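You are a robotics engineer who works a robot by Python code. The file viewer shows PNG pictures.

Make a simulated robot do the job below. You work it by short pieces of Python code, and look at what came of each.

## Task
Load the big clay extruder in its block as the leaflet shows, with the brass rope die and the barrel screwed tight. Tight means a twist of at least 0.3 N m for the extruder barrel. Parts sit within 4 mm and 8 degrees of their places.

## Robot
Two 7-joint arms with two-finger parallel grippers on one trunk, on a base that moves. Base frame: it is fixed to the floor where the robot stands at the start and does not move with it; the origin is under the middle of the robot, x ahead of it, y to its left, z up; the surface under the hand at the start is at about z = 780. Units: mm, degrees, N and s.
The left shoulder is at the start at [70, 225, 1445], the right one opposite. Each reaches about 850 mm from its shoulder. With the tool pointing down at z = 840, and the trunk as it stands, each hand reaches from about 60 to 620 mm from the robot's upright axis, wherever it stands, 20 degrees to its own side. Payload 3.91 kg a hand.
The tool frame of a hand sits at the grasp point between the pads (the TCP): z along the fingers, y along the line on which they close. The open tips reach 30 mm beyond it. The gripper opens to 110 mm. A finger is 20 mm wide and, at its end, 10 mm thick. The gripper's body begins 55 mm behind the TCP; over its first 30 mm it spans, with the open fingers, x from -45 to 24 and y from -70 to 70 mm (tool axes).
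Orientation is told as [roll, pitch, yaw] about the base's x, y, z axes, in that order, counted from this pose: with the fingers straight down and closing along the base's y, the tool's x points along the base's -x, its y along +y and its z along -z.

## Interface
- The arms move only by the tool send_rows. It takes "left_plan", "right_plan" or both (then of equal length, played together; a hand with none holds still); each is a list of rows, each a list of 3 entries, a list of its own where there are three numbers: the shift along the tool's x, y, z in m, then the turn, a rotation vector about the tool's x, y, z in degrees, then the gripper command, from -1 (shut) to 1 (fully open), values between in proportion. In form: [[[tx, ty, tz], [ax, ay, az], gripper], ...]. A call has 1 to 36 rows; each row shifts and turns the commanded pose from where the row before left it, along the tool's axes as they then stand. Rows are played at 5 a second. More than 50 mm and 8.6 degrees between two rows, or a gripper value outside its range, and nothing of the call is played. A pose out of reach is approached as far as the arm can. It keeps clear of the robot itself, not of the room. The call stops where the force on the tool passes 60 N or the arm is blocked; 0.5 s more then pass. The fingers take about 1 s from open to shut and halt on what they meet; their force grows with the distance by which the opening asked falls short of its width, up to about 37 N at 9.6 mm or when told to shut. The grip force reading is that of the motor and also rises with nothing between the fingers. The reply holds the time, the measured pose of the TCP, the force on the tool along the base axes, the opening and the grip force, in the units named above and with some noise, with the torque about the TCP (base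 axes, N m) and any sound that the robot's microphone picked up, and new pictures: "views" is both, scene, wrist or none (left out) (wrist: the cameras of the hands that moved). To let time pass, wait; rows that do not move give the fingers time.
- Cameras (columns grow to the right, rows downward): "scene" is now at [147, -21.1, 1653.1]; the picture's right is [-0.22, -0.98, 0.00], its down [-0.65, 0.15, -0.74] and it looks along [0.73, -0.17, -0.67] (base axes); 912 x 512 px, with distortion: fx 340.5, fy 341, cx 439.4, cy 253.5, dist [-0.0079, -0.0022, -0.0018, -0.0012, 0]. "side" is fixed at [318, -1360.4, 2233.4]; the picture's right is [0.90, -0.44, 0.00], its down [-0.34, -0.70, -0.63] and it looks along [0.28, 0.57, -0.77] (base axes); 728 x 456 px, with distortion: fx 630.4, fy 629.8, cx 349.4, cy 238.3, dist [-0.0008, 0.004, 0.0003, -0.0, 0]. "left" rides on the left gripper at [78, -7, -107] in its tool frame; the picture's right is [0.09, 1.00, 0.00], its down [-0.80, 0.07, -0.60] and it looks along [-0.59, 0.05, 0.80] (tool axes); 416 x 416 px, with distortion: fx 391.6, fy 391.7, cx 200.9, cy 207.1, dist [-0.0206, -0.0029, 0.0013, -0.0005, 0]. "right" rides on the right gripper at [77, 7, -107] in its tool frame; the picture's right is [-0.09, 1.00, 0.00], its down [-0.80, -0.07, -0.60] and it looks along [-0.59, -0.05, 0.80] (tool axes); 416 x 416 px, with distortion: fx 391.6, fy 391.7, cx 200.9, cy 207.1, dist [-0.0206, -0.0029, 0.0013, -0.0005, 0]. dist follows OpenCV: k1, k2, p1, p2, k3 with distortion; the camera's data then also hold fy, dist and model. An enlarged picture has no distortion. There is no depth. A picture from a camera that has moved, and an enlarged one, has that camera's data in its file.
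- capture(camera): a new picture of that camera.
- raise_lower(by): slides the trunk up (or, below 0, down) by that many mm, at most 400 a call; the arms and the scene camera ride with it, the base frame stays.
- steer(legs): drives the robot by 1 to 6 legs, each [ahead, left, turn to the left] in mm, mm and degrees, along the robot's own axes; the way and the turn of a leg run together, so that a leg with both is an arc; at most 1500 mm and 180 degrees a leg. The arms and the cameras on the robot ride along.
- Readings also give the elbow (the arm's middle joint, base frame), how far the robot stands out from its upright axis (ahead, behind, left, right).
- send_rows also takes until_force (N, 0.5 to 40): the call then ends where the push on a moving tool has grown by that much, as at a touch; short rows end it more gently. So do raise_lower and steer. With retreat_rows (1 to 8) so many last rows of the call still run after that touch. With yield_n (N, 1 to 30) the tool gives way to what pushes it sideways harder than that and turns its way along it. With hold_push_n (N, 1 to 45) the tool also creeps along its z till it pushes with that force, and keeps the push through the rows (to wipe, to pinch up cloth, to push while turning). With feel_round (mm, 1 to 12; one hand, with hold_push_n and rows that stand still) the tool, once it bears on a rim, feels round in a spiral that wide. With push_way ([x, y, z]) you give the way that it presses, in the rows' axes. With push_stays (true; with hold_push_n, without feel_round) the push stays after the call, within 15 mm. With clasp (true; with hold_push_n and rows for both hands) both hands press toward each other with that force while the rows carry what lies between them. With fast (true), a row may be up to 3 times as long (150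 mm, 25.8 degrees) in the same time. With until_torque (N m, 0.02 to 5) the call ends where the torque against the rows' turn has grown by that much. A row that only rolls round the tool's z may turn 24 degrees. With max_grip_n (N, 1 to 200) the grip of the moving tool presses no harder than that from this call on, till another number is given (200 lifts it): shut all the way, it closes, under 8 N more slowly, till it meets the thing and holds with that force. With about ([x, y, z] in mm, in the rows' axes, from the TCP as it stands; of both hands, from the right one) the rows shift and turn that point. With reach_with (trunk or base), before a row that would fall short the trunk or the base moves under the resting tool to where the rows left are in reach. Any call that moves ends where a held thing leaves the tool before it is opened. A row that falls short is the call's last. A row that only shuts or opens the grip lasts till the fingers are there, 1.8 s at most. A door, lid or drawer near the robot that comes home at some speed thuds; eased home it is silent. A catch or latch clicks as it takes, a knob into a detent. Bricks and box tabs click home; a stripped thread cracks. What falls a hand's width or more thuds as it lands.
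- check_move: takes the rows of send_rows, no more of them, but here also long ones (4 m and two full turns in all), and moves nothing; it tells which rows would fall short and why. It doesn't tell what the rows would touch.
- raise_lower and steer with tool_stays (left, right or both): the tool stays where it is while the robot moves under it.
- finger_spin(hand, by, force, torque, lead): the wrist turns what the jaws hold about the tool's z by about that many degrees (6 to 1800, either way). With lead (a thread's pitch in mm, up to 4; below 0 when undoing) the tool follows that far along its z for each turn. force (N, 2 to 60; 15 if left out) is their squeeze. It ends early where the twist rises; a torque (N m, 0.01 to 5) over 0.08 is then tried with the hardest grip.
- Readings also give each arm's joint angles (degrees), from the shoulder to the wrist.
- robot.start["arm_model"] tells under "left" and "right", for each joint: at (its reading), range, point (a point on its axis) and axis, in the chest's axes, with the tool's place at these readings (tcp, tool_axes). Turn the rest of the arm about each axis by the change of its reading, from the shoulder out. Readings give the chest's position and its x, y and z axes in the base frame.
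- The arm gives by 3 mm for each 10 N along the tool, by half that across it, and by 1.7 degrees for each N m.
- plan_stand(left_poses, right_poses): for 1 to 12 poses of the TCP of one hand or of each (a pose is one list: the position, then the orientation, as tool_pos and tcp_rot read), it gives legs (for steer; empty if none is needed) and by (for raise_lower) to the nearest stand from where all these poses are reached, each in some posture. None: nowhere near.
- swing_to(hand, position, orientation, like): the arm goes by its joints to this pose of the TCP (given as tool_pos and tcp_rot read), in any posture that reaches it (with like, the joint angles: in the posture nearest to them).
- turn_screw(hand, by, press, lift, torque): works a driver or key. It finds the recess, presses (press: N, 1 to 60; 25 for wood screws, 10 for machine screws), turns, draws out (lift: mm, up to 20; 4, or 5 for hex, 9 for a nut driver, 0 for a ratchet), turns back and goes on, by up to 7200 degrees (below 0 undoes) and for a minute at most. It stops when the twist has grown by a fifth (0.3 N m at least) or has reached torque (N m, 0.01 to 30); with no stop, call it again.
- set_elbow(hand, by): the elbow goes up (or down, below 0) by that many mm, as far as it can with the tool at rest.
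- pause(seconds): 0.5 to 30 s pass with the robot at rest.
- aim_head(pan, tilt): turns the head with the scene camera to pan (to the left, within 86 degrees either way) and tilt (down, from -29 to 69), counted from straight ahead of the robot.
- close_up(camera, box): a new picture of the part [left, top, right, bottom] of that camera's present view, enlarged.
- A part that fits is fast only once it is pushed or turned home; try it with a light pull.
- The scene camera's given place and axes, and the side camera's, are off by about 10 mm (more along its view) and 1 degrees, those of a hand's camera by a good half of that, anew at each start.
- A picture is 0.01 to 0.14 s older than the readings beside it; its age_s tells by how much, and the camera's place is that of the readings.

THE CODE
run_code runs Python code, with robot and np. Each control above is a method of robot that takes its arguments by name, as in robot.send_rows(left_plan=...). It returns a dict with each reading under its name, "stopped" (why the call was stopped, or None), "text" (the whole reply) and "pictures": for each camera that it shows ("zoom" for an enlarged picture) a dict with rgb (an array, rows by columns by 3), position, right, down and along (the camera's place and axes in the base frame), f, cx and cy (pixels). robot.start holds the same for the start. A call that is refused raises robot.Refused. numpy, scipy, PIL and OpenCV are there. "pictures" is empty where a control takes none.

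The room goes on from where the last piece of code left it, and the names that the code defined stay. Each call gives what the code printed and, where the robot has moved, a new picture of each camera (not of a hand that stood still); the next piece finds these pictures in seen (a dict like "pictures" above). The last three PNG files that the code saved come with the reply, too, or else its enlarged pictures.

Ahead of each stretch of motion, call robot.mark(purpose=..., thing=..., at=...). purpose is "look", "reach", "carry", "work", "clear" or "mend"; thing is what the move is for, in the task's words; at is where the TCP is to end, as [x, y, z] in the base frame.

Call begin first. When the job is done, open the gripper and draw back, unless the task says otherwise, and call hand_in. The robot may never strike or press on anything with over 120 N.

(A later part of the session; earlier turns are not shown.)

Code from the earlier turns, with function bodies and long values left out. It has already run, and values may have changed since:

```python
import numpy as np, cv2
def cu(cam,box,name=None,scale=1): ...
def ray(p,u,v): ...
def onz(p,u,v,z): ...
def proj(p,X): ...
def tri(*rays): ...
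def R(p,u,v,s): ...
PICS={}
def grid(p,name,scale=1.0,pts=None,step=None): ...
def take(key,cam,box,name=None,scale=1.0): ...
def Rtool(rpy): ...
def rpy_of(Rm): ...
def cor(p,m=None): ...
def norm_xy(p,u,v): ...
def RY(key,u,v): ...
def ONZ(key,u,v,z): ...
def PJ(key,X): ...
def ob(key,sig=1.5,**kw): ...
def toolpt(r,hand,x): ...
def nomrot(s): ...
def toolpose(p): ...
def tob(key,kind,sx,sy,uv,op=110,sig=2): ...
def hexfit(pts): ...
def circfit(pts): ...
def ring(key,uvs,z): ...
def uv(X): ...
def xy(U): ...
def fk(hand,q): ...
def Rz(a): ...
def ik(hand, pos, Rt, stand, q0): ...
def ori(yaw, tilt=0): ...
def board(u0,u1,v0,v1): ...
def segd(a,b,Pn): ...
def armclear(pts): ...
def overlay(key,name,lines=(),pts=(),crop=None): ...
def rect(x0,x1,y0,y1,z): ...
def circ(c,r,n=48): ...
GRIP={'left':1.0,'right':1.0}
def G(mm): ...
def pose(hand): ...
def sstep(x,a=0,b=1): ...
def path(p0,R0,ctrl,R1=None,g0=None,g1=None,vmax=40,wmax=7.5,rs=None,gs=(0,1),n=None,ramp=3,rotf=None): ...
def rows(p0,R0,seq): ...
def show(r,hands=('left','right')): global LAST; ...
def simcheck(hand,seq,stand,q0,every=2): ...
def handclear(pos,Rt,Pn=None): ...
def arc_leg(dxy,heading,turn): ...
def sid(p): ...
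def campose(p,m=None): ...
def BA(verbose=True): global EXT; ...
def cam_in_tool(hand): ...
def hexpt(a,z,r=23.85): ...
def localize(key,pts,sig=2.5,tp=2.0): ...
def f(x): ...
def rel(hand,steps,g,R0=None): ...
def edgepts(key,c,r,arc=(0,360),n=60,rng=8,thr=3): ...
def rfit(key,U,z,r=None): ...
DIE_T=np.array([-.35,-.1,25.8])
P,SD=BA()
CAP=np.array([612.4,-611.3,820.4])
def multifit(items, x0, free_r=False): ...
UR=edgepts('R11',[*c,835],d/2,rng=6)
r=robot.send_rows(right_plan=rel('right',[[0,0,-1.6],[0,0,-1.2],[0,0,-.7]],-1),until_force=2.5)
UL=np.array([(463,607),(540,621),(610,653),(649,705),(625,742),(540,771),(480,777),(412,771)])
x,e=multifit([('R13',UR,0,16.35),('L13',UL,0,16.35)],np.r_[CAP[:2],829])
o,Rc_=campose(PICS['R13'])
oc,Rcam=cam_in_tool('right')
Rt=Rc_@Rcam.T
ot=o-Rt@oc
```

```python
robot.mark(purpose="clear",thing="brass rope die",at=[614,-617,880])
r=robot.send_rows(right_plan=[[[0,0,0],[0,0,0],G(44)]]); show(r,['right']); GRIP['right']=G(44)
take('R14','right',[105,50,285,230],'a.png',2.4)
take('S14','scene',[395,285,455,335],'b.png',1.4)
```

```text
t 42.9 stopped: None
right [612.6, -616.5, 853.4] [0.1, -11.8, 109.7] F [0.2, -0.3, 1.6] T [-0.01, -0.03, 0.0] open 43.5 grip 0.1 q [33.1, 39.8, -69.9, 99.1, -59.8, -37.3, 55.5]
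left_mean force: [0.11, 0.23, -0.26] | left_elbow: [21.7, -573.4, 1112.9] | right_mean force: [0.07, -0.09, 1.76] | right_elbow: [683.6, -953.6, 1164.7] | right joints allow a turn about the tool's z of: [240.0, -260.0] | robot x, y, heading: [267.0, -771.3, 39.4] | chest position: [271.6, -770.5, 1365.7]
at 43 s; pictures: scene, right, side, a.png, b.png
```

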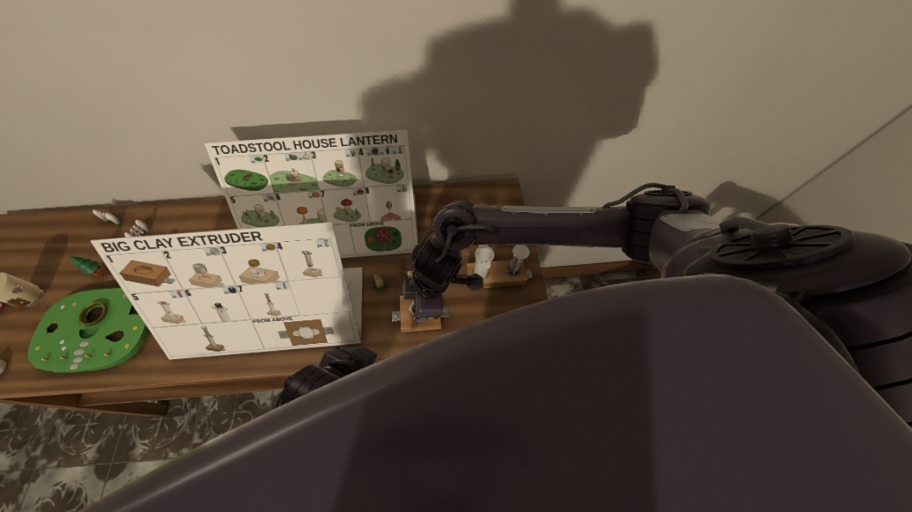

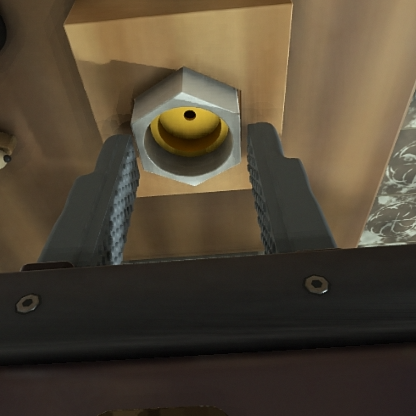

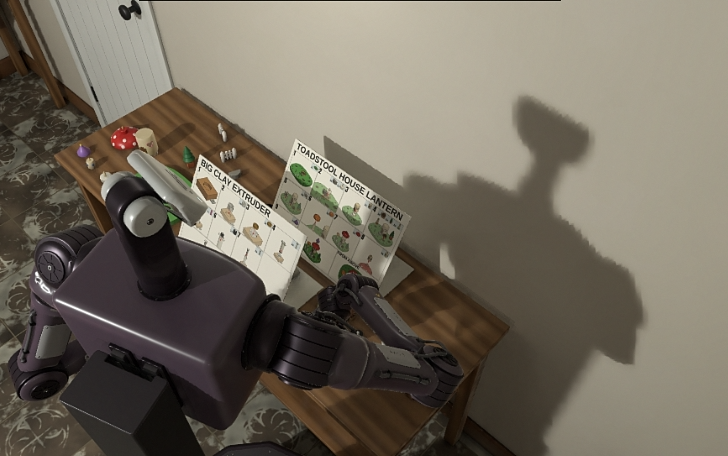

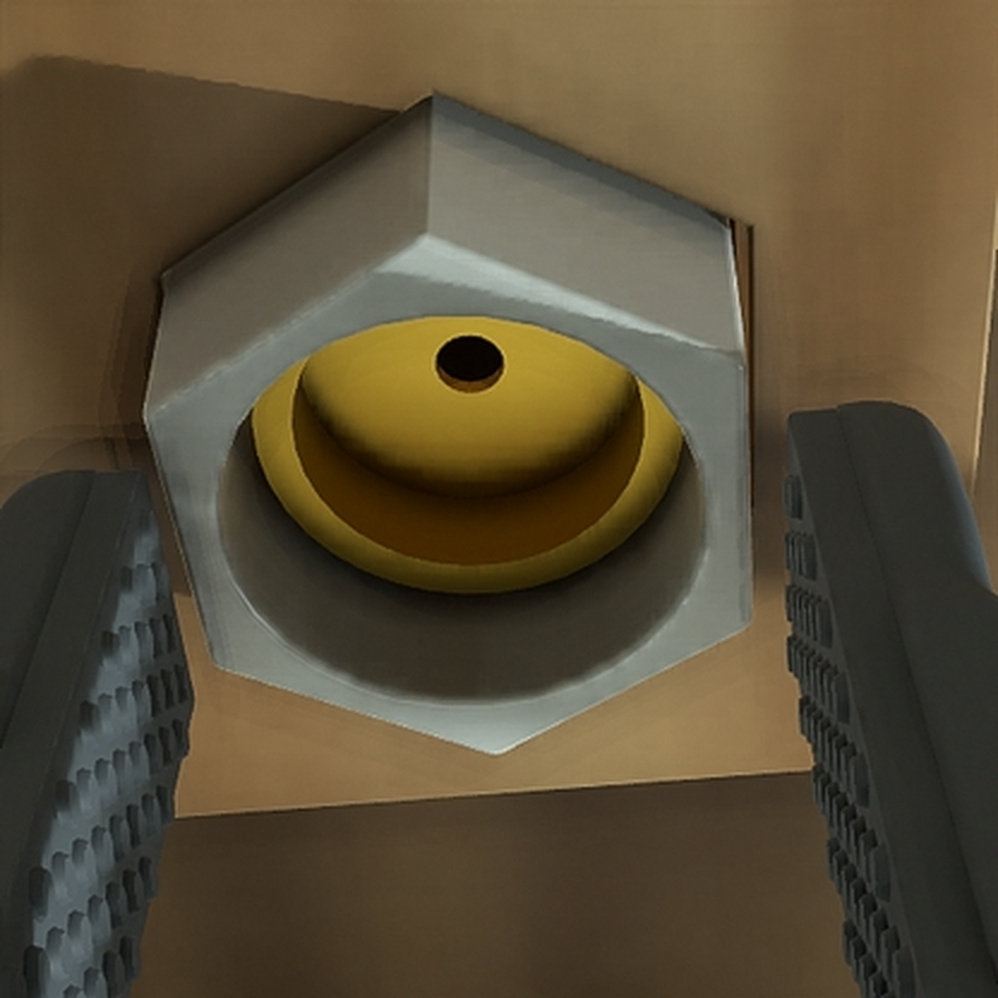

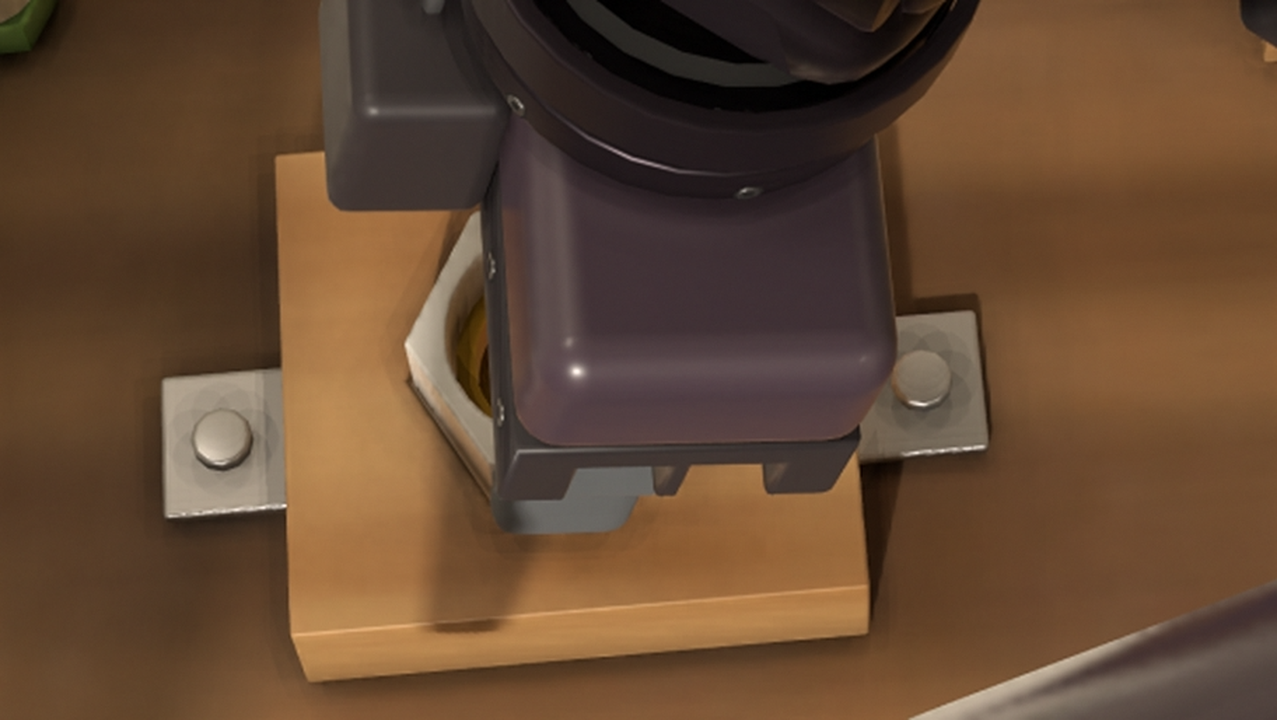

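```python
localize('R14',[('p290',(433,90)),('p230',(754,226)),('p350',(160,274))],sig=3)
Ud=np.array([(252,430),(270,495),(330,555),(400,585),(470,594),(560,577),(640,522),(683,440)])
for z in(806,808,810): print(z,rfit('R14',Ud,z))
print('cap',hexfit([ONZ('R14',*q,820.4) for q in[(428,234),(745,352),(752,626),(498,755),(216,666),(143,420)]]))
w=[ONZ('sd2',*q,903.5) for q in [(550,94),(577,100),(592,127),(403,236),(416,259),(443,266)]]; print(w)
w2=[ONZ('S5',*q,903.5) for q in [(863,294),(885,285),(909,291),(887,451),(912,456),(934,447)]]; print(w2)
for ww in(w,w2):
    d=np.mean(ww[:3],0)-np.mean(ww[3:],0); print(np.degrees(np.arctan2(d[1],d[0])),np.linalg.norm(ww[1]-ww[4]))
BAR=P['barrel'].copy(); print(BAR)
Rb=ori(206.5,0); pbh=BAR+[0,0,48]
pr,Rr=pose('right')
def yawtilt(y0,t0,y1,t1): return lambda a: ori(y0+(y1-y0)*a,t0+(t1-t0)*min(1,a*1.5))
s=path(pr,Rr,[pr+[0,0,70],(pr+pbh)/2*[1,1,0]+[0,0,985],pbh+[0,0,25],pbh],Rb,G(44),G(62),rotf=yawtilt(109.6,11.9,206.5,0),rs=(0.1,.95))
for a,b,_ in s: print(np.round(uv(a)),np.round(rpy_of(b)),handclear(a,b))
print(robot.check_move(right_plan=rows(pr,Rr,s))['text'])
```

```text
R14 shot [ 0.   -0.01 -0.04 -1.16  0.57 -2.49] res [ 2.79  0.51 -0.04 -3.05 -3.13  2.64]
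806 (array([ 612.  , -608.51]), np.float64(34.02247643315091), 0.04867011268477661, 8)
808 (array([ 612.35, -609.95]), np.float64(33.52515507910267), 0.04856025493438665, 8)
810 (array([ 612.7 , -611.39]), np.float64(33.027731269244526), 0.048454812396895974, 8)
cap (array([ 612.73, -610.58]), array([23.94, 24.24, 24.17, 24.03, 23.83, 24.08]), np.float64(-10.011192664877086), np.float64(41.651221533660355))
[array([ 763.56, -709.22,  903.5 ]), array([ 769.4 , -714.41,  903.5 ]), array([ 768.83, -723.93,  903.5 ]), array([ 704.75, -730.  ,  903.5 ]), array([ 704.53, -737.95,  903.5 ]), array([ 710.15, -743.27,  903.5 ])]
[array([ 763.  , -708.96,  903.5 ]), array([ 768.56, -715.78,  903.5 ]), array([ 768.22, -724.46,  903.5 ]), array([ 704.27, -728.82,  903.5 ]), array([ 704.5 , -737.37,  903.5 ]), array([ 709.7 , -743.97,  903.5 ])]
19.24248240694161 69.013983758023
18.578612109878847 67.59822912030526
[ 737.16 -726.24  903.51]
[ 372. -785.  863.] [  0. -12. 110.] [114, 129, 108, 200]
[ 374. -788.  886.] [  0. -12. 110.] [123, 131, 111, 203]
[ 378. -795.  909.] [  0. -11. 116.] [131, 131, 112, 205]
[ 382. -803.  923.] [  0.  -9. 124.] [136, 128, 113, 206]
[ 386. -810.  934.] [  0.  -8. 131.] [138, 126, 116, 206]
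[ 390. -818.  942.] [  0.  -7. 138.] [137, 125, 120, 205]
[ 394. -826.  949.] [  0.  -5. 146.] [137, 126, 126, 205]
[ 399. -834.  955.] [  0.  -4. 153.] [138, 128, 134, 199]
[ 403. -842.  960.] [  0.  -3. 160.] [140, 132, 143, 192]
[ 408. -851.  964.] [  0.  -1. 168.] [144, 139, 153, 186]
[ 413. -860.  968.] [  0.   0. 175.] [150, 147, 166, 181]
[ 419. -870.  971.] [   0.    0. -177.] [158, 158, 180, 175]
[ 425. -881.  973.] [   0.    0. -170.] [167, 171, 192, 171]
[ 433. -895.  975.] [   0.    0. -163.] [172, 184, 196, 167]
[ 442. -912.  973.] [   0.    0. -156.] [174, 198, 197, 165]
[ 451. -928.  962.] [   0.    0. -154.] [171, 196, 193, 163]
[ 452. -931.  952.] [   0.    0. -154.] [167, 191, 189, 160]
every row is in reach
at 43 s; pictures: scene, side
```

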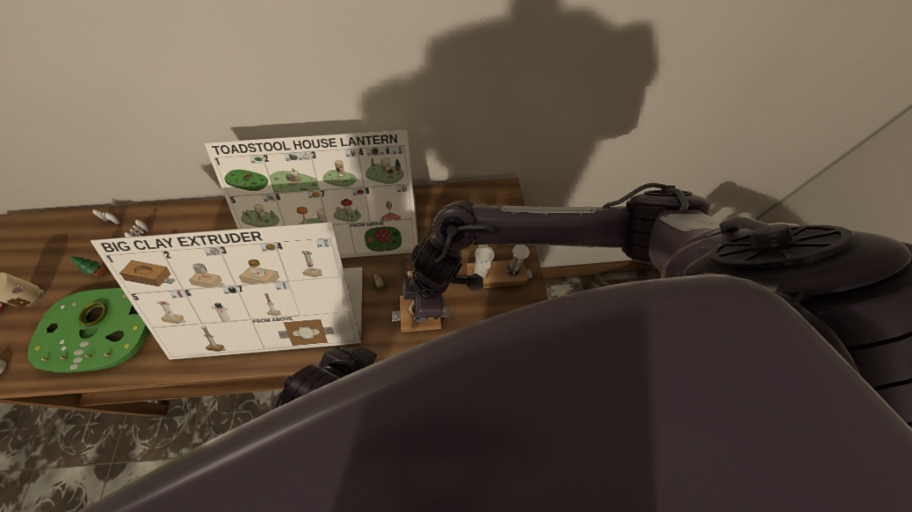

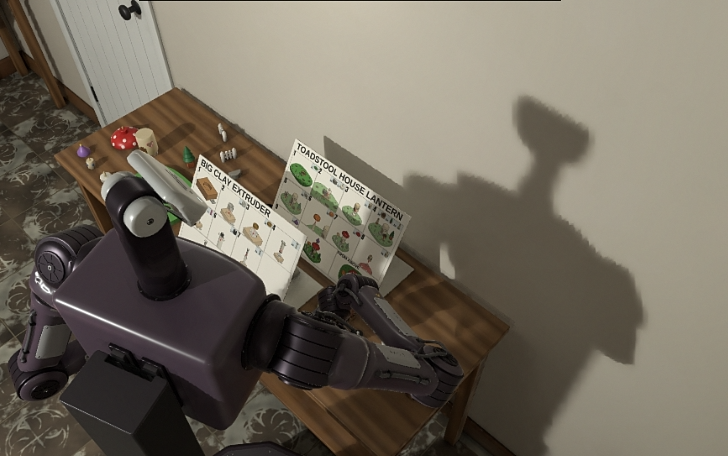

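```python
Rb=ori(199.3,0)
s=path(pr,Rr,[pr+[0,0,70],(pr+pbh)/2*[1,1,0]+[0,0,980],pbh+[0,0,22],pbh],Rb,G(44),G(62),rotf=yawtilt(109.6,11.9,199.3,0),rs=(0.1,.95),gs=(.15,.8))
robot.mark(purpose="reach",thing="extruder barrel",at=(BAR+[0,0,10]).round().tolist())
r=robot.send_rows(right_plan=rows(pr,Rr,s)); show(r,['right']); GRIP['right']=G(62)
o,Rt=pose('right'); print(pbh,o,rpy_of(Rt))
take('R15','right',[60,0,340,280],'a.png',2.4)
take('S15','scene',[395,285,455,335],'b.png',1.4)
```

```text
t 46.8 stopped: None
right [736.9, -727.3, 951.8] [-0.2, 0.3, -160.6] F [0.0, 0.3, -0.6] T [0.02, 0.01, 0.04] open 61.8 grip 0.1 q [79.8, 60.0, -107.1, 110.9, -67.0, -14.1, -21.2]
left_elbow: [20.5, -569.5, 1107.6] | right_elbow: [747.1, -995.9, 1325.8] | right joints allow a turn about the tool's z of: [190.0, -160.0] | robot x, y, heading: [267.0, -771.3, 39.4] | chest position: [272.6, -771.0, 1363.2]
[ 737.16 -726.24  951.51] [ 737.35 -726.62  952.52] [  -0.1     0.14 -160.59]
at 47 s; pictures: scene, right, side, a.png, b.png
```

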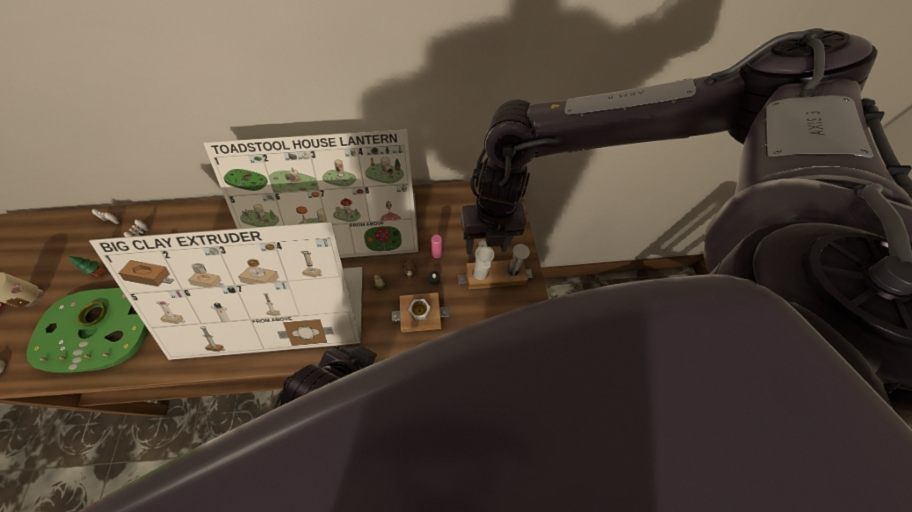

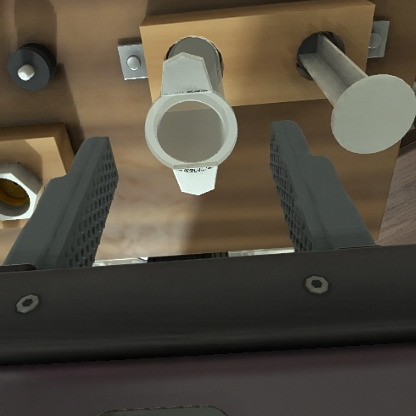

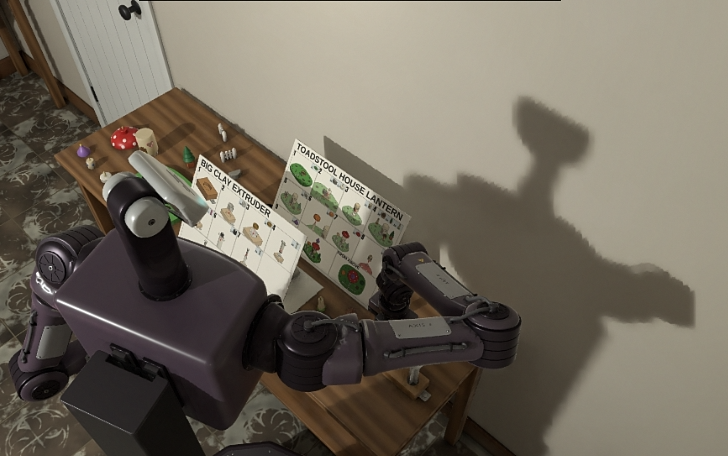

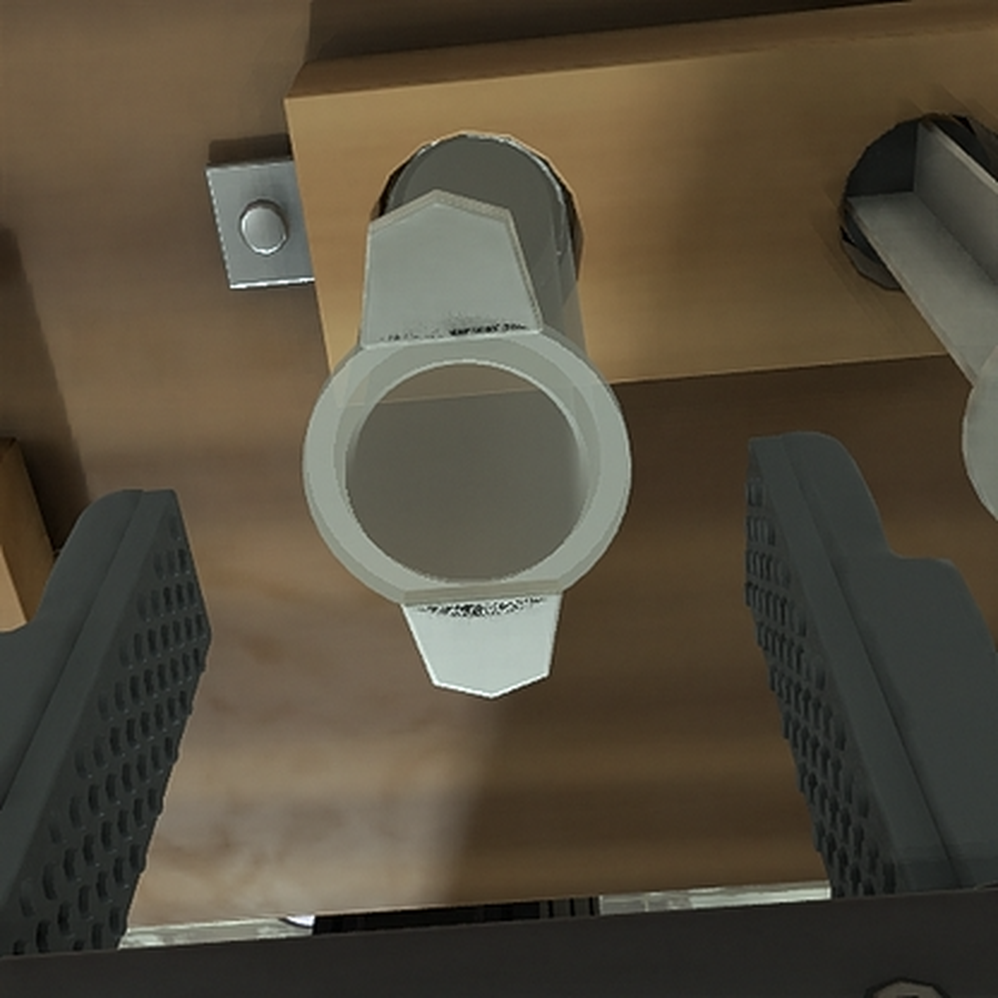

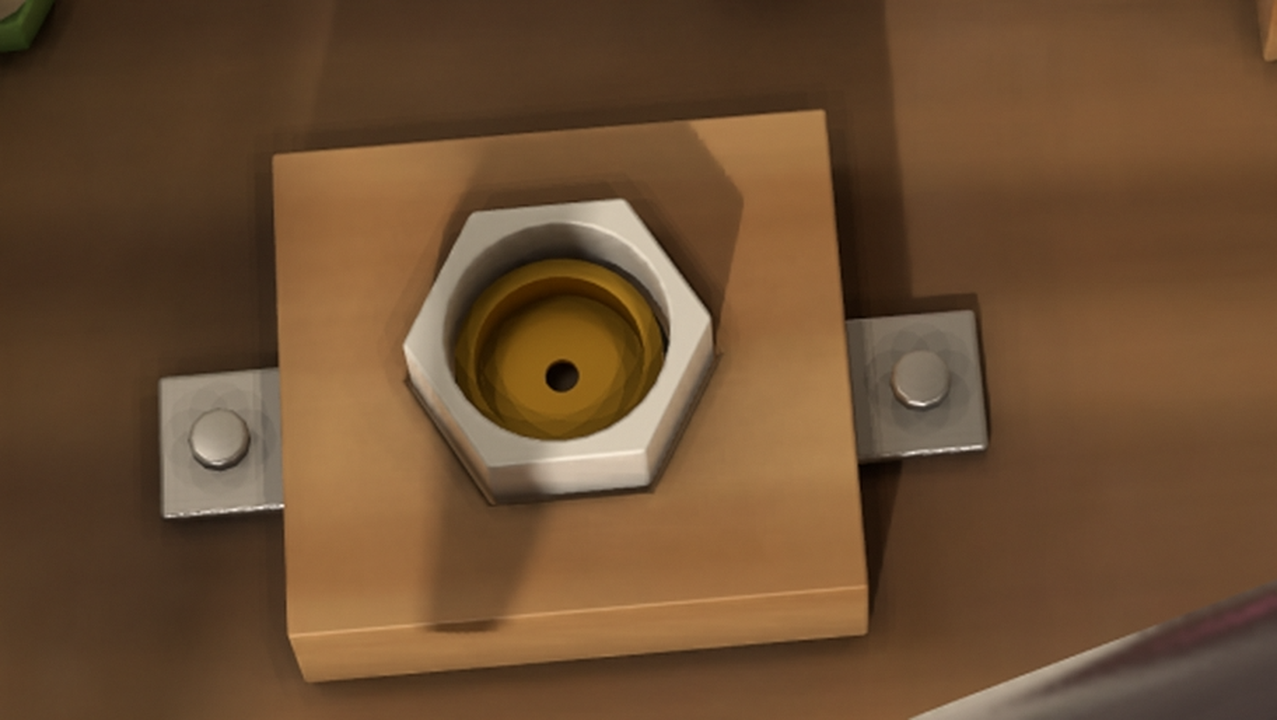

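```python
c,d=ring('R15',[(303,470),(632,460),(330,560),(600,550),(330,385),(600,375)],903.5)
Ub=np.r_[edgepts('R15',[*c,903.5],d/2,arc=(65,155),n=25,rng=6),edgepts('R15',[*c,903.5],d/2,arc=(245,335),n=25,rng=6)]
for z in(901.5,903.5,905.5): print(z,rfit('R15',Ub,z))
c2,d2=ring('sd2',[(425,182),(572,180),(498,114),(500,246)],903.5)
print('side',rfit('sd2',np.r_[edgepts('sd2',[*c2,903.5],d2/2,arc=(65,155),n=25,rng=4),edgepts('sd2',[*c2,903.5],d2/2,arc=(245,335),n=25,rng=4)],903.5))
w=[ONZ('R15',*q,903.5) for q in[(439,191),(492,699)]]; d=w[0]-w[1]; print(w,np.degrees(np.arctan2(d[1],d[0])),np.linalg.norm(d),(w[0]+w[1])/2)
print('bore',ring('R15',[(345,470),(590,462),(465,360),(470,583)],903.5))
```

```text
901.5 (array([ 734.97, -726.62]), np.float64(41.07605858925217), 0.03157592138393639, 50)
903.5 (array([ 735.91, -726.43]), np.float64(40.55953789766242), 0.03125762125058529, 50)
905.5 (array([ 736.85, -726.25]), np.float64(40.04301510159424), 0.030939193805487264, 50)
side (array([ 737.21, -726.2 ]), np.float64(40.8570072173605), 0.07336399264458038, 50)
[array([ 768.25, -715.62,  903.5 ]), array([ 704.36, -737.45,  903.5 ])] 18.86576602580708 67.5225808643367 [ 736.31 -726.54  903.5 ]
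bore (array([ 735.95, -726.53]), np.float64(30.132350169997107))
at 47 s; pictures: none, as the robot has not moved
```

```python
pr,Rr=toolpose(PICS['R15'])
pbg=np.array([735.8,-726.5,913.0]); Rb=ori(199.1,0)
s=path(pr,Rr,[pbg+[0,0,15],pbg],Rb,G(62),G(54),vmax=14,ramp=2); s.append((pbg,Rb,-1))
r=robot.send_rows(right_plan=rows(pr,Rr,s),max_grip_n=30); show(r,['right']); GRIP['right']=-1
o,Rt=pose('right'); print(pbg,o,rpy_of(Rt))
take('R16','right',[60,0,340,280],'a.png',2.4)
take('S16','scene',[440,205,540,295],'b.png',1.4)
```

```text
t 49.3 stopped: None
right [735.3, -727.0, 910.9] [0.3, 0.0, -161.2] F [-0.6, 0.0, 0.2] T [-0.01, -0.02, -0.01] open 33.1 grip 26.4 q [75.0, 57.0, -108.6, 105.8, -61.9, -16.2, -23.3]
left_elbow: [20.5, -569.5, 1107.6] | right_elbow: [752.3, -980.7, 1310.3] | right joints allow a turn about the tool's z of: [200.0, -160.0] | robot x, y, heading: [267.0, -771.3, 39.4] | chest position: [272.6, -771.1, 1363.2]
[ 735.8 -726.5  913. ] [ 735.25 -725.2   912.2 ] [   0.08   -0.08 -161.26]
at 49 s; pictures: scene, right, side, a.png, b.png
```

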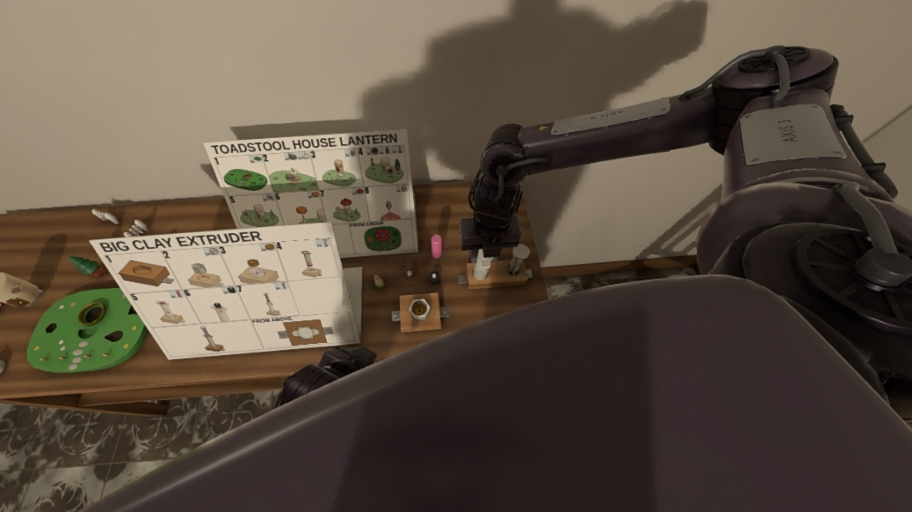

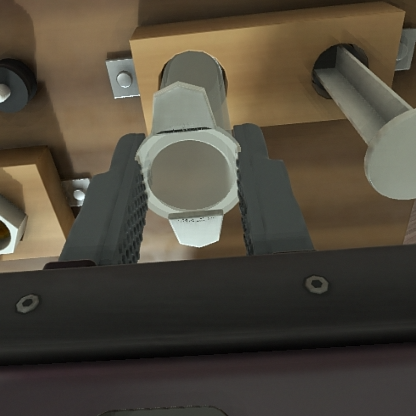

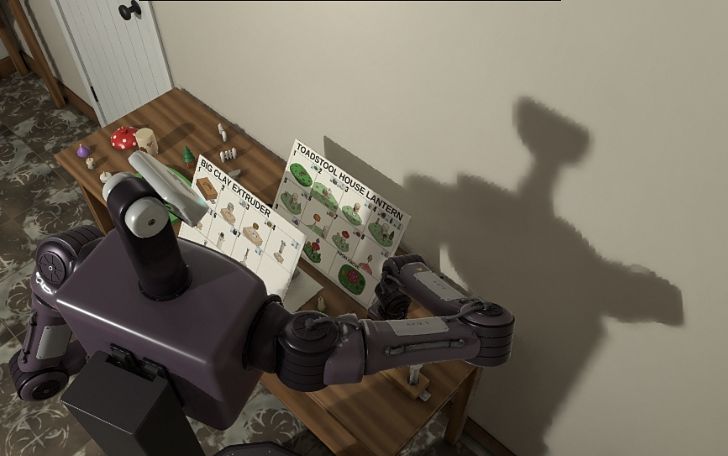

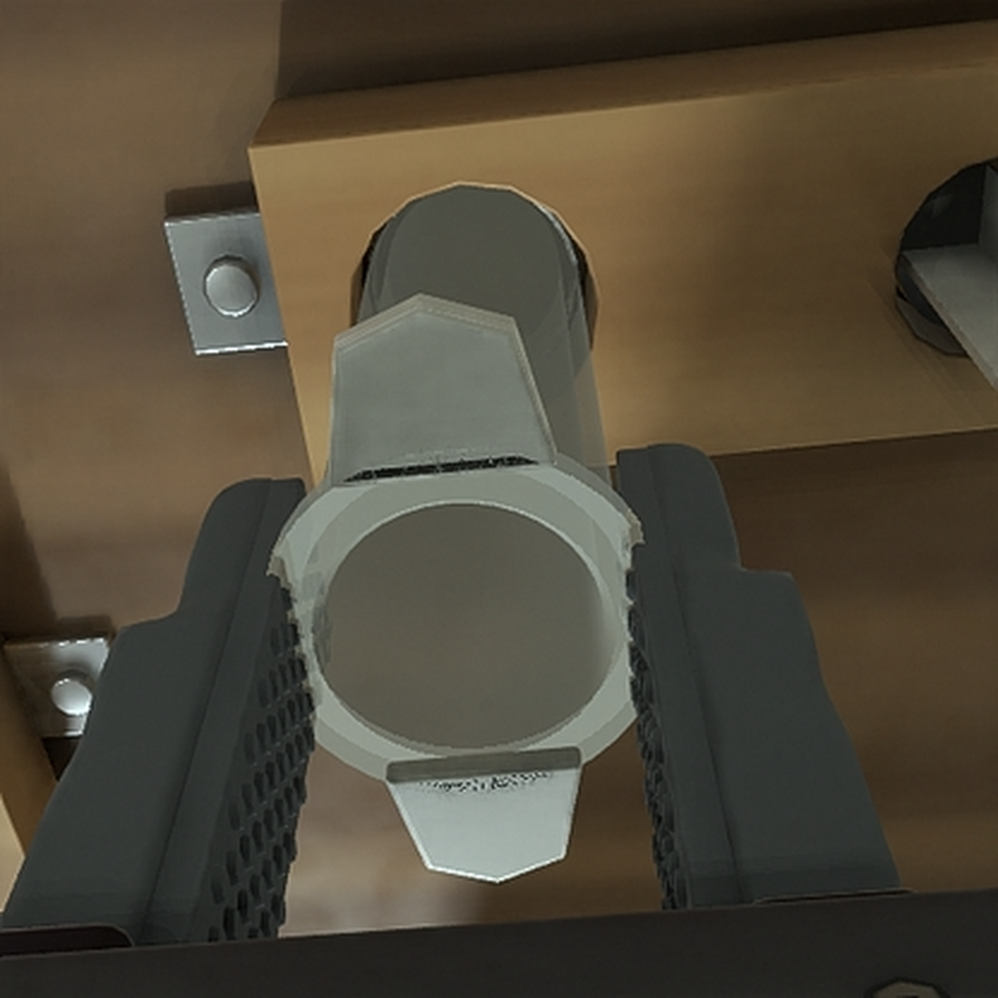

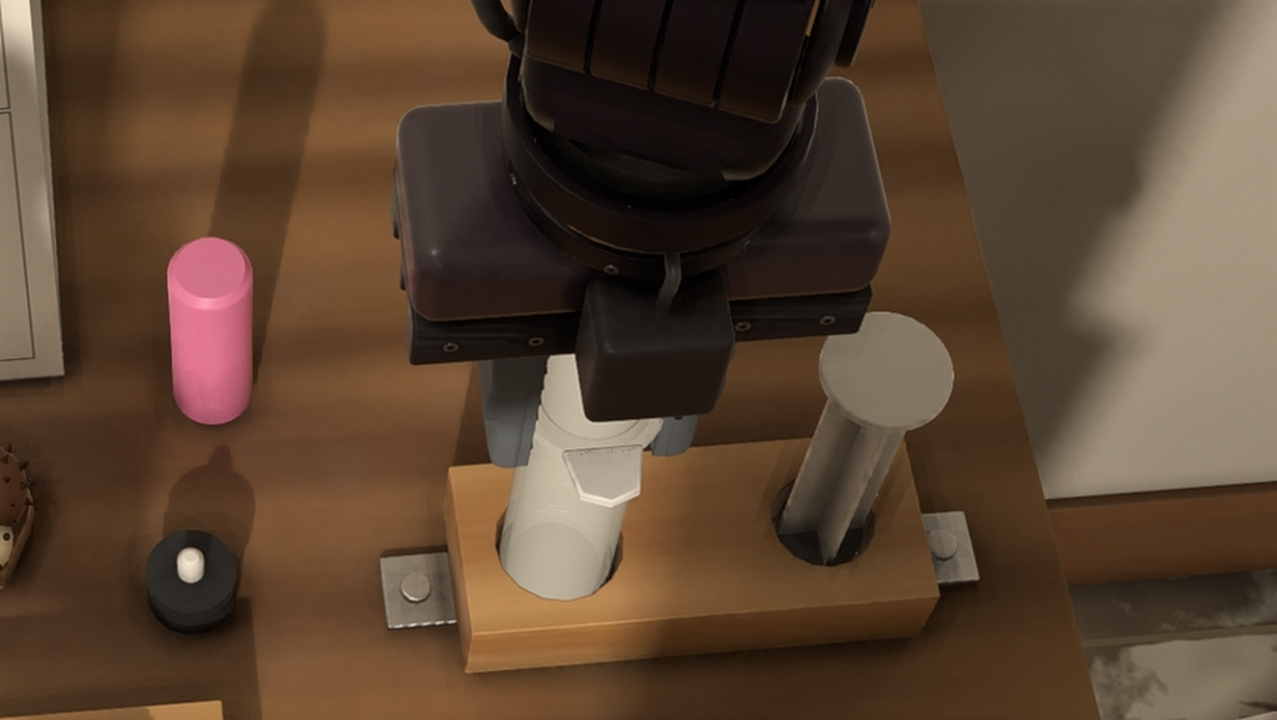

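```python
CAP=np.array([612.7,-610.7,820.4])
pr,Rr=pose('right')
pbp=np.array([CAP[0],CAP[1],959.]); Rbp=ori(289.5,0)
s=path(pr,Rr,[pr+[0,0,40],pr+[0,0,72],(pr+pbp)/2*[1,1,0]+[0,0,985],pbp+[0,0,22],pbp],Rbp,-1,None,rotf=yawtilt(198.8,0,289.5,0),rs=(0.1,.98),vmax=26,wmax=8.2)
for a,b,_ in s: print(np.round(uv(a),1),np.round(rpy_of(b)),handclear(a,b))
ck=robot.check_move(right_plan=rows(pr,Rr,s))['text']; print(ck)
if ck.startswith('every row'):
    robot.mark(purpose="carry",thing="extruder barrel",at=(pbp-[0,0,10]).round().tolist())
    r=robot.send_rows(right_plan=rows(pr,Rr,s)); show(r,['right'])
    o,Rt=pose('right'); print(pbp,o,rpy_of(Rt))
    take('R17','right',[125,0,255,130],'a.png',2.4)
    take('L17','left',[115,165,245,295],'b.png',2.4)
    take('S17','scene',[395,285,455,335],'c.png',1.4)
```

```text
[ 451.  -929.   919.5] [   0.    0. -161.] [147, 171, 174, 155]
[ 450.9 -928.9  934.1] [   0.    0. -161.] [153, 177, 179, 160]
[ 450.2 -927.5  955.8] [   0.    0. -159.] [164, 189, 189, 165]
[ 445.4 -918.3  975.1] [   0.    0. -151.] [180, 203, 200, 165]
[ 438.5 -904.9  981.1] [   0.    0. -143.] [193, 189, 202, 167]
[ 432.1 -892.7  983.2] [   0.    0. -135.] [183, 180, 187, 171]
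[ 426.2 -881.4  984. ] [   0.    0. -127.] [177, 174, 176, 162]
[ 420.6 -870.4  984.2] [   0.    0. -119.] [172, 171, 168, 141]
[ 415.  -859.6  984.1] [   0.    0. -111.] [170, 171, 162, 123]
[ 409.3 -848.6  983.9] [   0.    0. -103.] [170, 172, 159, 111]
[ 403.2 -837.1  983.5] [  0.   0. -95.] [166, 173, 158, 105]
[ 396.6 -824.3  982.7] [  0.   0. -87.] [160, 166, 150, 95]
[ 388.6 -809.   980.7] [  0.   0. -79.] [159, 149, 132, 80]
[ 379.5 -791.4  975.2] [  0.   0. -72.] [140, 126, 111, 71]
[ 374.5 -781.7  966. ] [  0.   0. -71.] [130, 114, 101, 66]
[ 373.7 -780.2  959. ] [  0.   0. -70.] [128, 113, 99, 63]
every row is in reach
t 52.9 stopped: None
right [611.4, -613.0, 957.0] [0.0, -0.1, -70.3] F [-0.1, 0.2, -0.4] T [0.01, -0.02, -0.01] open 33.1 grip 26.2 q [83.0, 29.9, -110.7, 110.6, -69.3, -14.1, -81.2]
left_elbow: [19.3, -573.8, 1112.8] | right_elbow: [757.6, -836.8, 1325.2] | right joints allow a turn about the tool's z of: [260.0, -100.0] | robot x, y, heading: [267.0, -771.3, 39.4] | chest position: [271.6, -771.6, 1364.2]
[ 612.7 -610.7  959. ] [ 611.29 -612.22  958.08] [ -0.03  -0.28 -70.23]
at 53 s; pictures: scene, right, side, a.png, b.png, c.png
```

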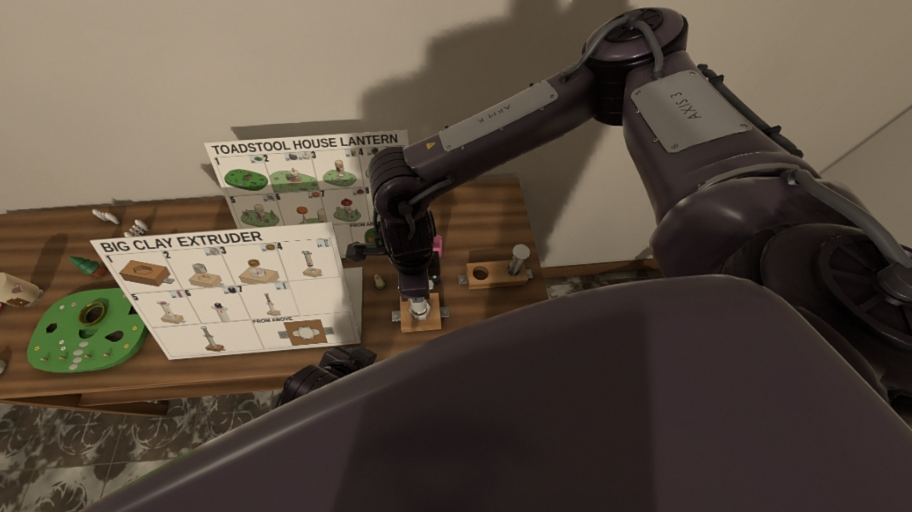

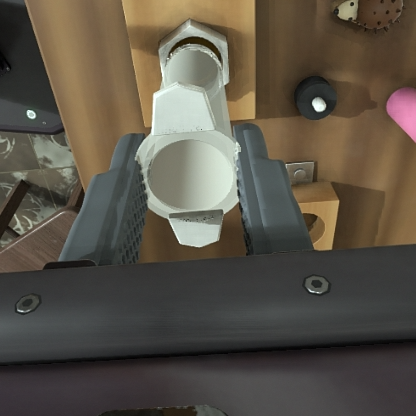

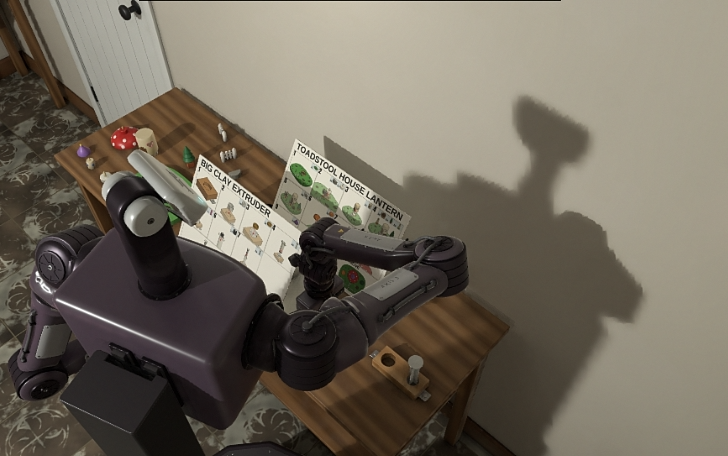

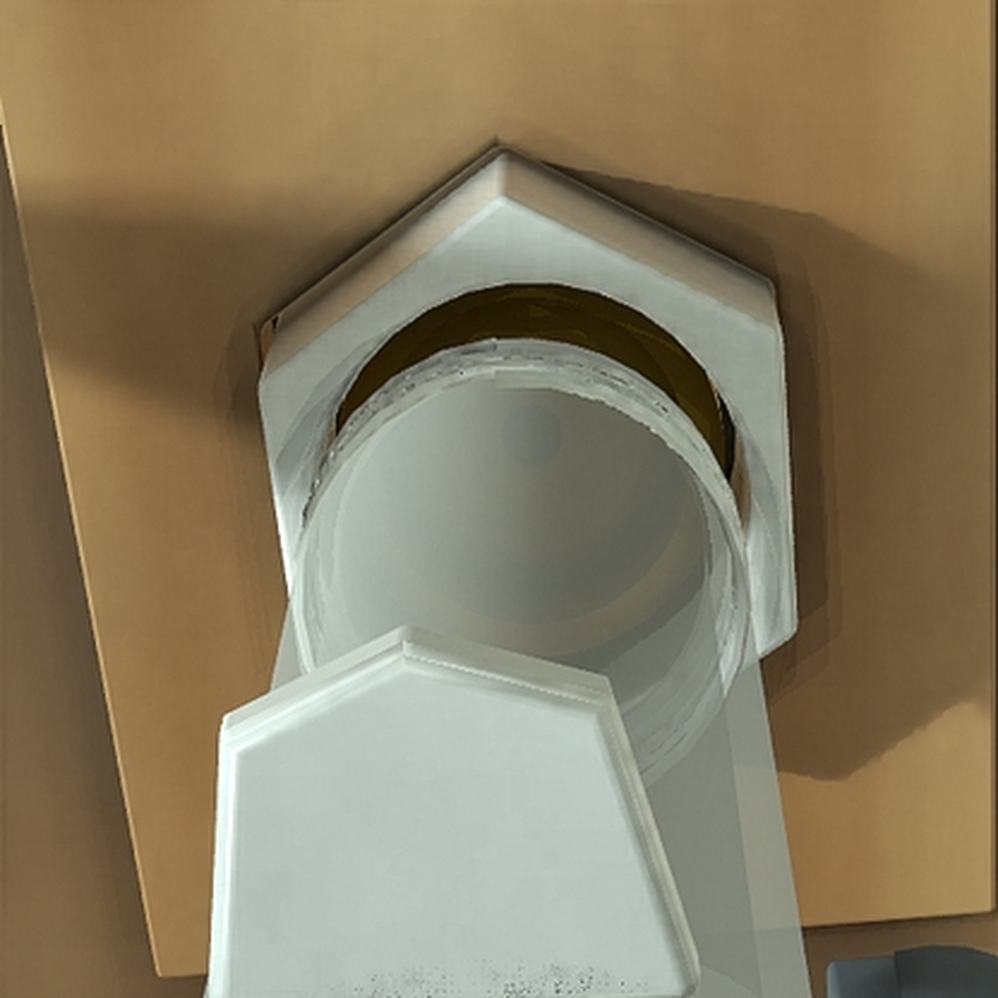

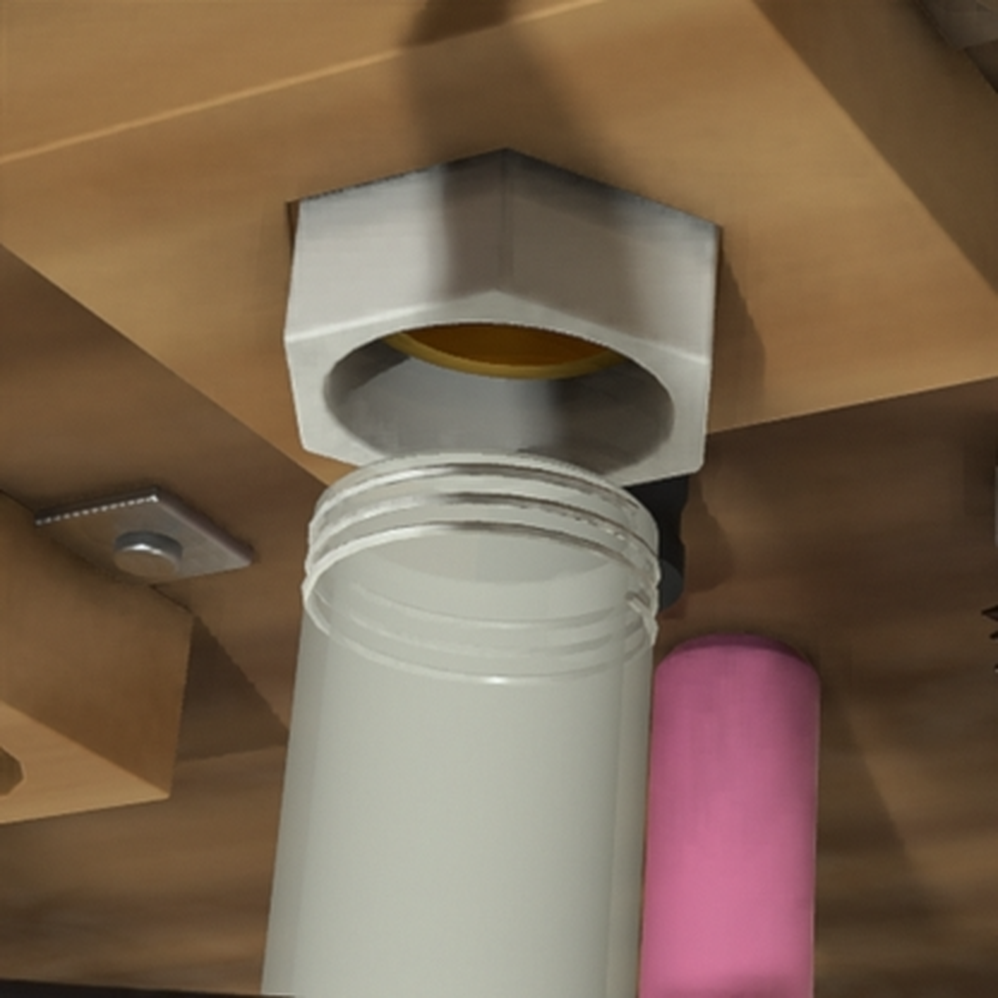

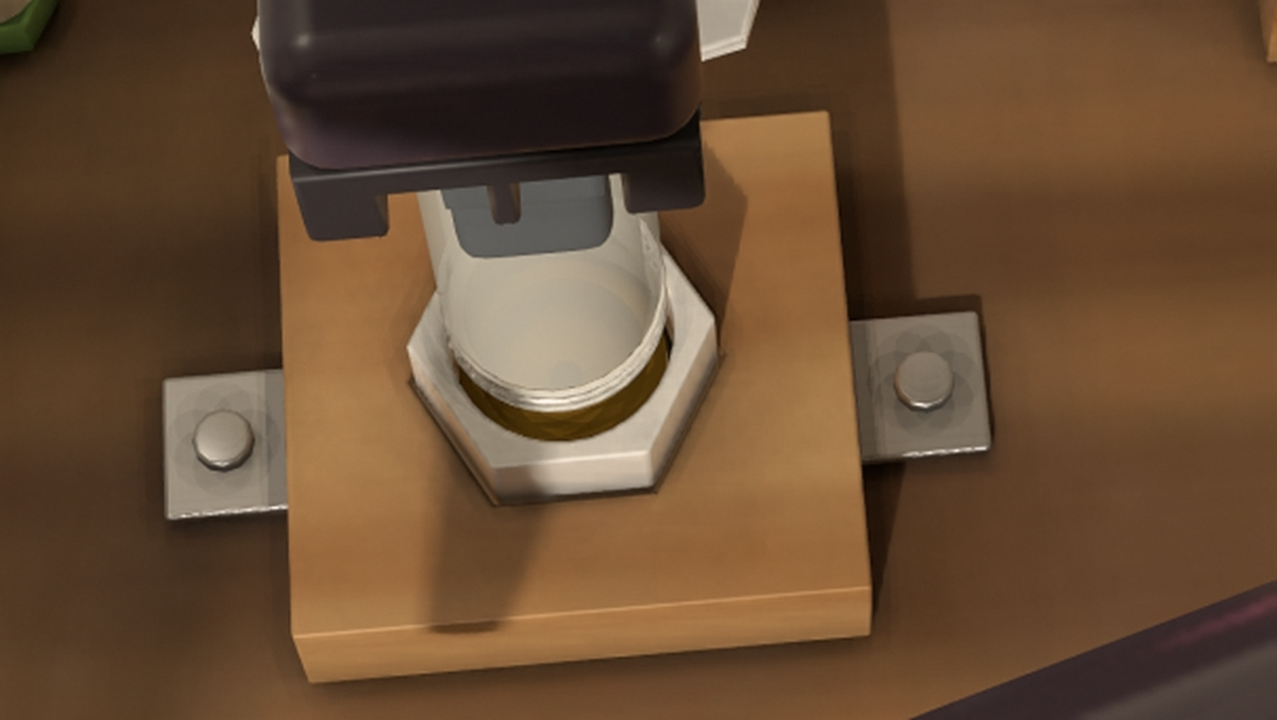

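```python
localize('L17',[('p170',(506,147)),('p110',(721,227)),('p230',(286,202))],sig=2)
localize('R17',[('p110',(496,137)),('p170',(254,324)),('p50',(777,278)),('b2',(158,976)),('b1',(995,910))],sig=2.5)
localize('S17',[('b4',(278,157)),('b1',(829,111)),('b2',(870,586)),('b3',(293,636))],sig=1.5)
for k,arc in(('L17',(75,250)),('R17',(35,190)),('S17',(140,260))):
    print(k,rfit(k,edgepts(k,CAP,17.6,arc=arc,rng=7),CAP[2],17.6))
bl=np.array([(310,520),(340,480),(400,457),(480,451),(560,461),(620,488),(655,522)])
br=np.array([(330,450),(370,398),(430,356),(520,338),(600,352),(680,402),(725,465)])
bs=np.array([(452,350),(490,392),(557,412),(620,392),(660,340)])
for rr in(16.8,17.2):
    x,e=multifit([('L17',bl,0,rr),('R17',br,0,rr),('S17',bs,0,rr)],np.r_[CAP[:2],834]); print(rr,x,e,x-CAP)
def axis_plane(key,l1,l2,r1,r2):
    o=RY(key,*l1)[0]; ns=[]
    for a,b in((l1,l2),(r1,r2)):
        n=np.cross(RY(key,*a)[1],RY(key,*b)[1]); ns.append(n/np.linalg.norm(n))
    n=ns[0]+ns[1]; n/=np.linalg.norm(n); return o,n,np.arccos(ns[0]@ns[1])/2
o,n,ha=axis_plane('L17',(300,620),(262,990),(653,650),(638,995)); print(n,'lean',np.degrees(n[2]),'off at 850',n@(np.r_[CAP[:2],850]-o),'r',np.sin(ha)*np.linalg.norm((CAP-o)[:2]))
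overlay('L17','a.png',[circ(CAP,17.6),circ(x,16.9),circ([x[0],x[1],CAP[2]],16.9)])
overlay('R17','b.png',[circ(CAP,17.6),circ(x,16.9),circ([x[0],x[1],CAP[2]],16.9)])
overlay('S17','c.png',[circ(CAP,17.6),circ(x,16.9),circ([x[0],x[1],CAP[2]],16.9)],crop=(350,150,800,550))
```

```text
L17 shot [ 0.    0.01 -0.02  0.59 -0.07 -1.25] res [-0.33  0.38  1.17 -0.84 -0.77  0.44]
R17 shot [ 0.02 -0.05  0.11  1.24  0.09 -0.12] res [ 0.11  1.07  0.03  0.67  3.67  0.32 -3.28 -1.83 -0.92 -0.55]
S17 shot [ 0.02  0.01  0.07 -0.06  0.14  1.76] res [ 0.44 -0.45 -1.33  0.13 -0.24  1.71  1.08 -1.39]
L17 (array([ 613.1 , -611.61]), 35.2, 0.03940196984268596, 43)
R17 (array([ 612.97, -610.97]), 35.2, 0.09502515248056298, 19)
S17 (array([ 612.57, -611.22]), 35.2, 0.04104787568450696, 60)
16.8 [ 611.92 -611.63  834.33] 0.14852831083579687 [-0.78 -0.93 13.93]
17.2 [ 612.22 -611.89  834.42] 0.12973328098865267 [-0.48 -1.19 14.02]
[-0.23 -0.97  0.01] lean 0.3549761930547328 off at 850 -1.108933199401345 r 16.924564453333765
at 53 s; pictures: a.png, b.png, c.png
```

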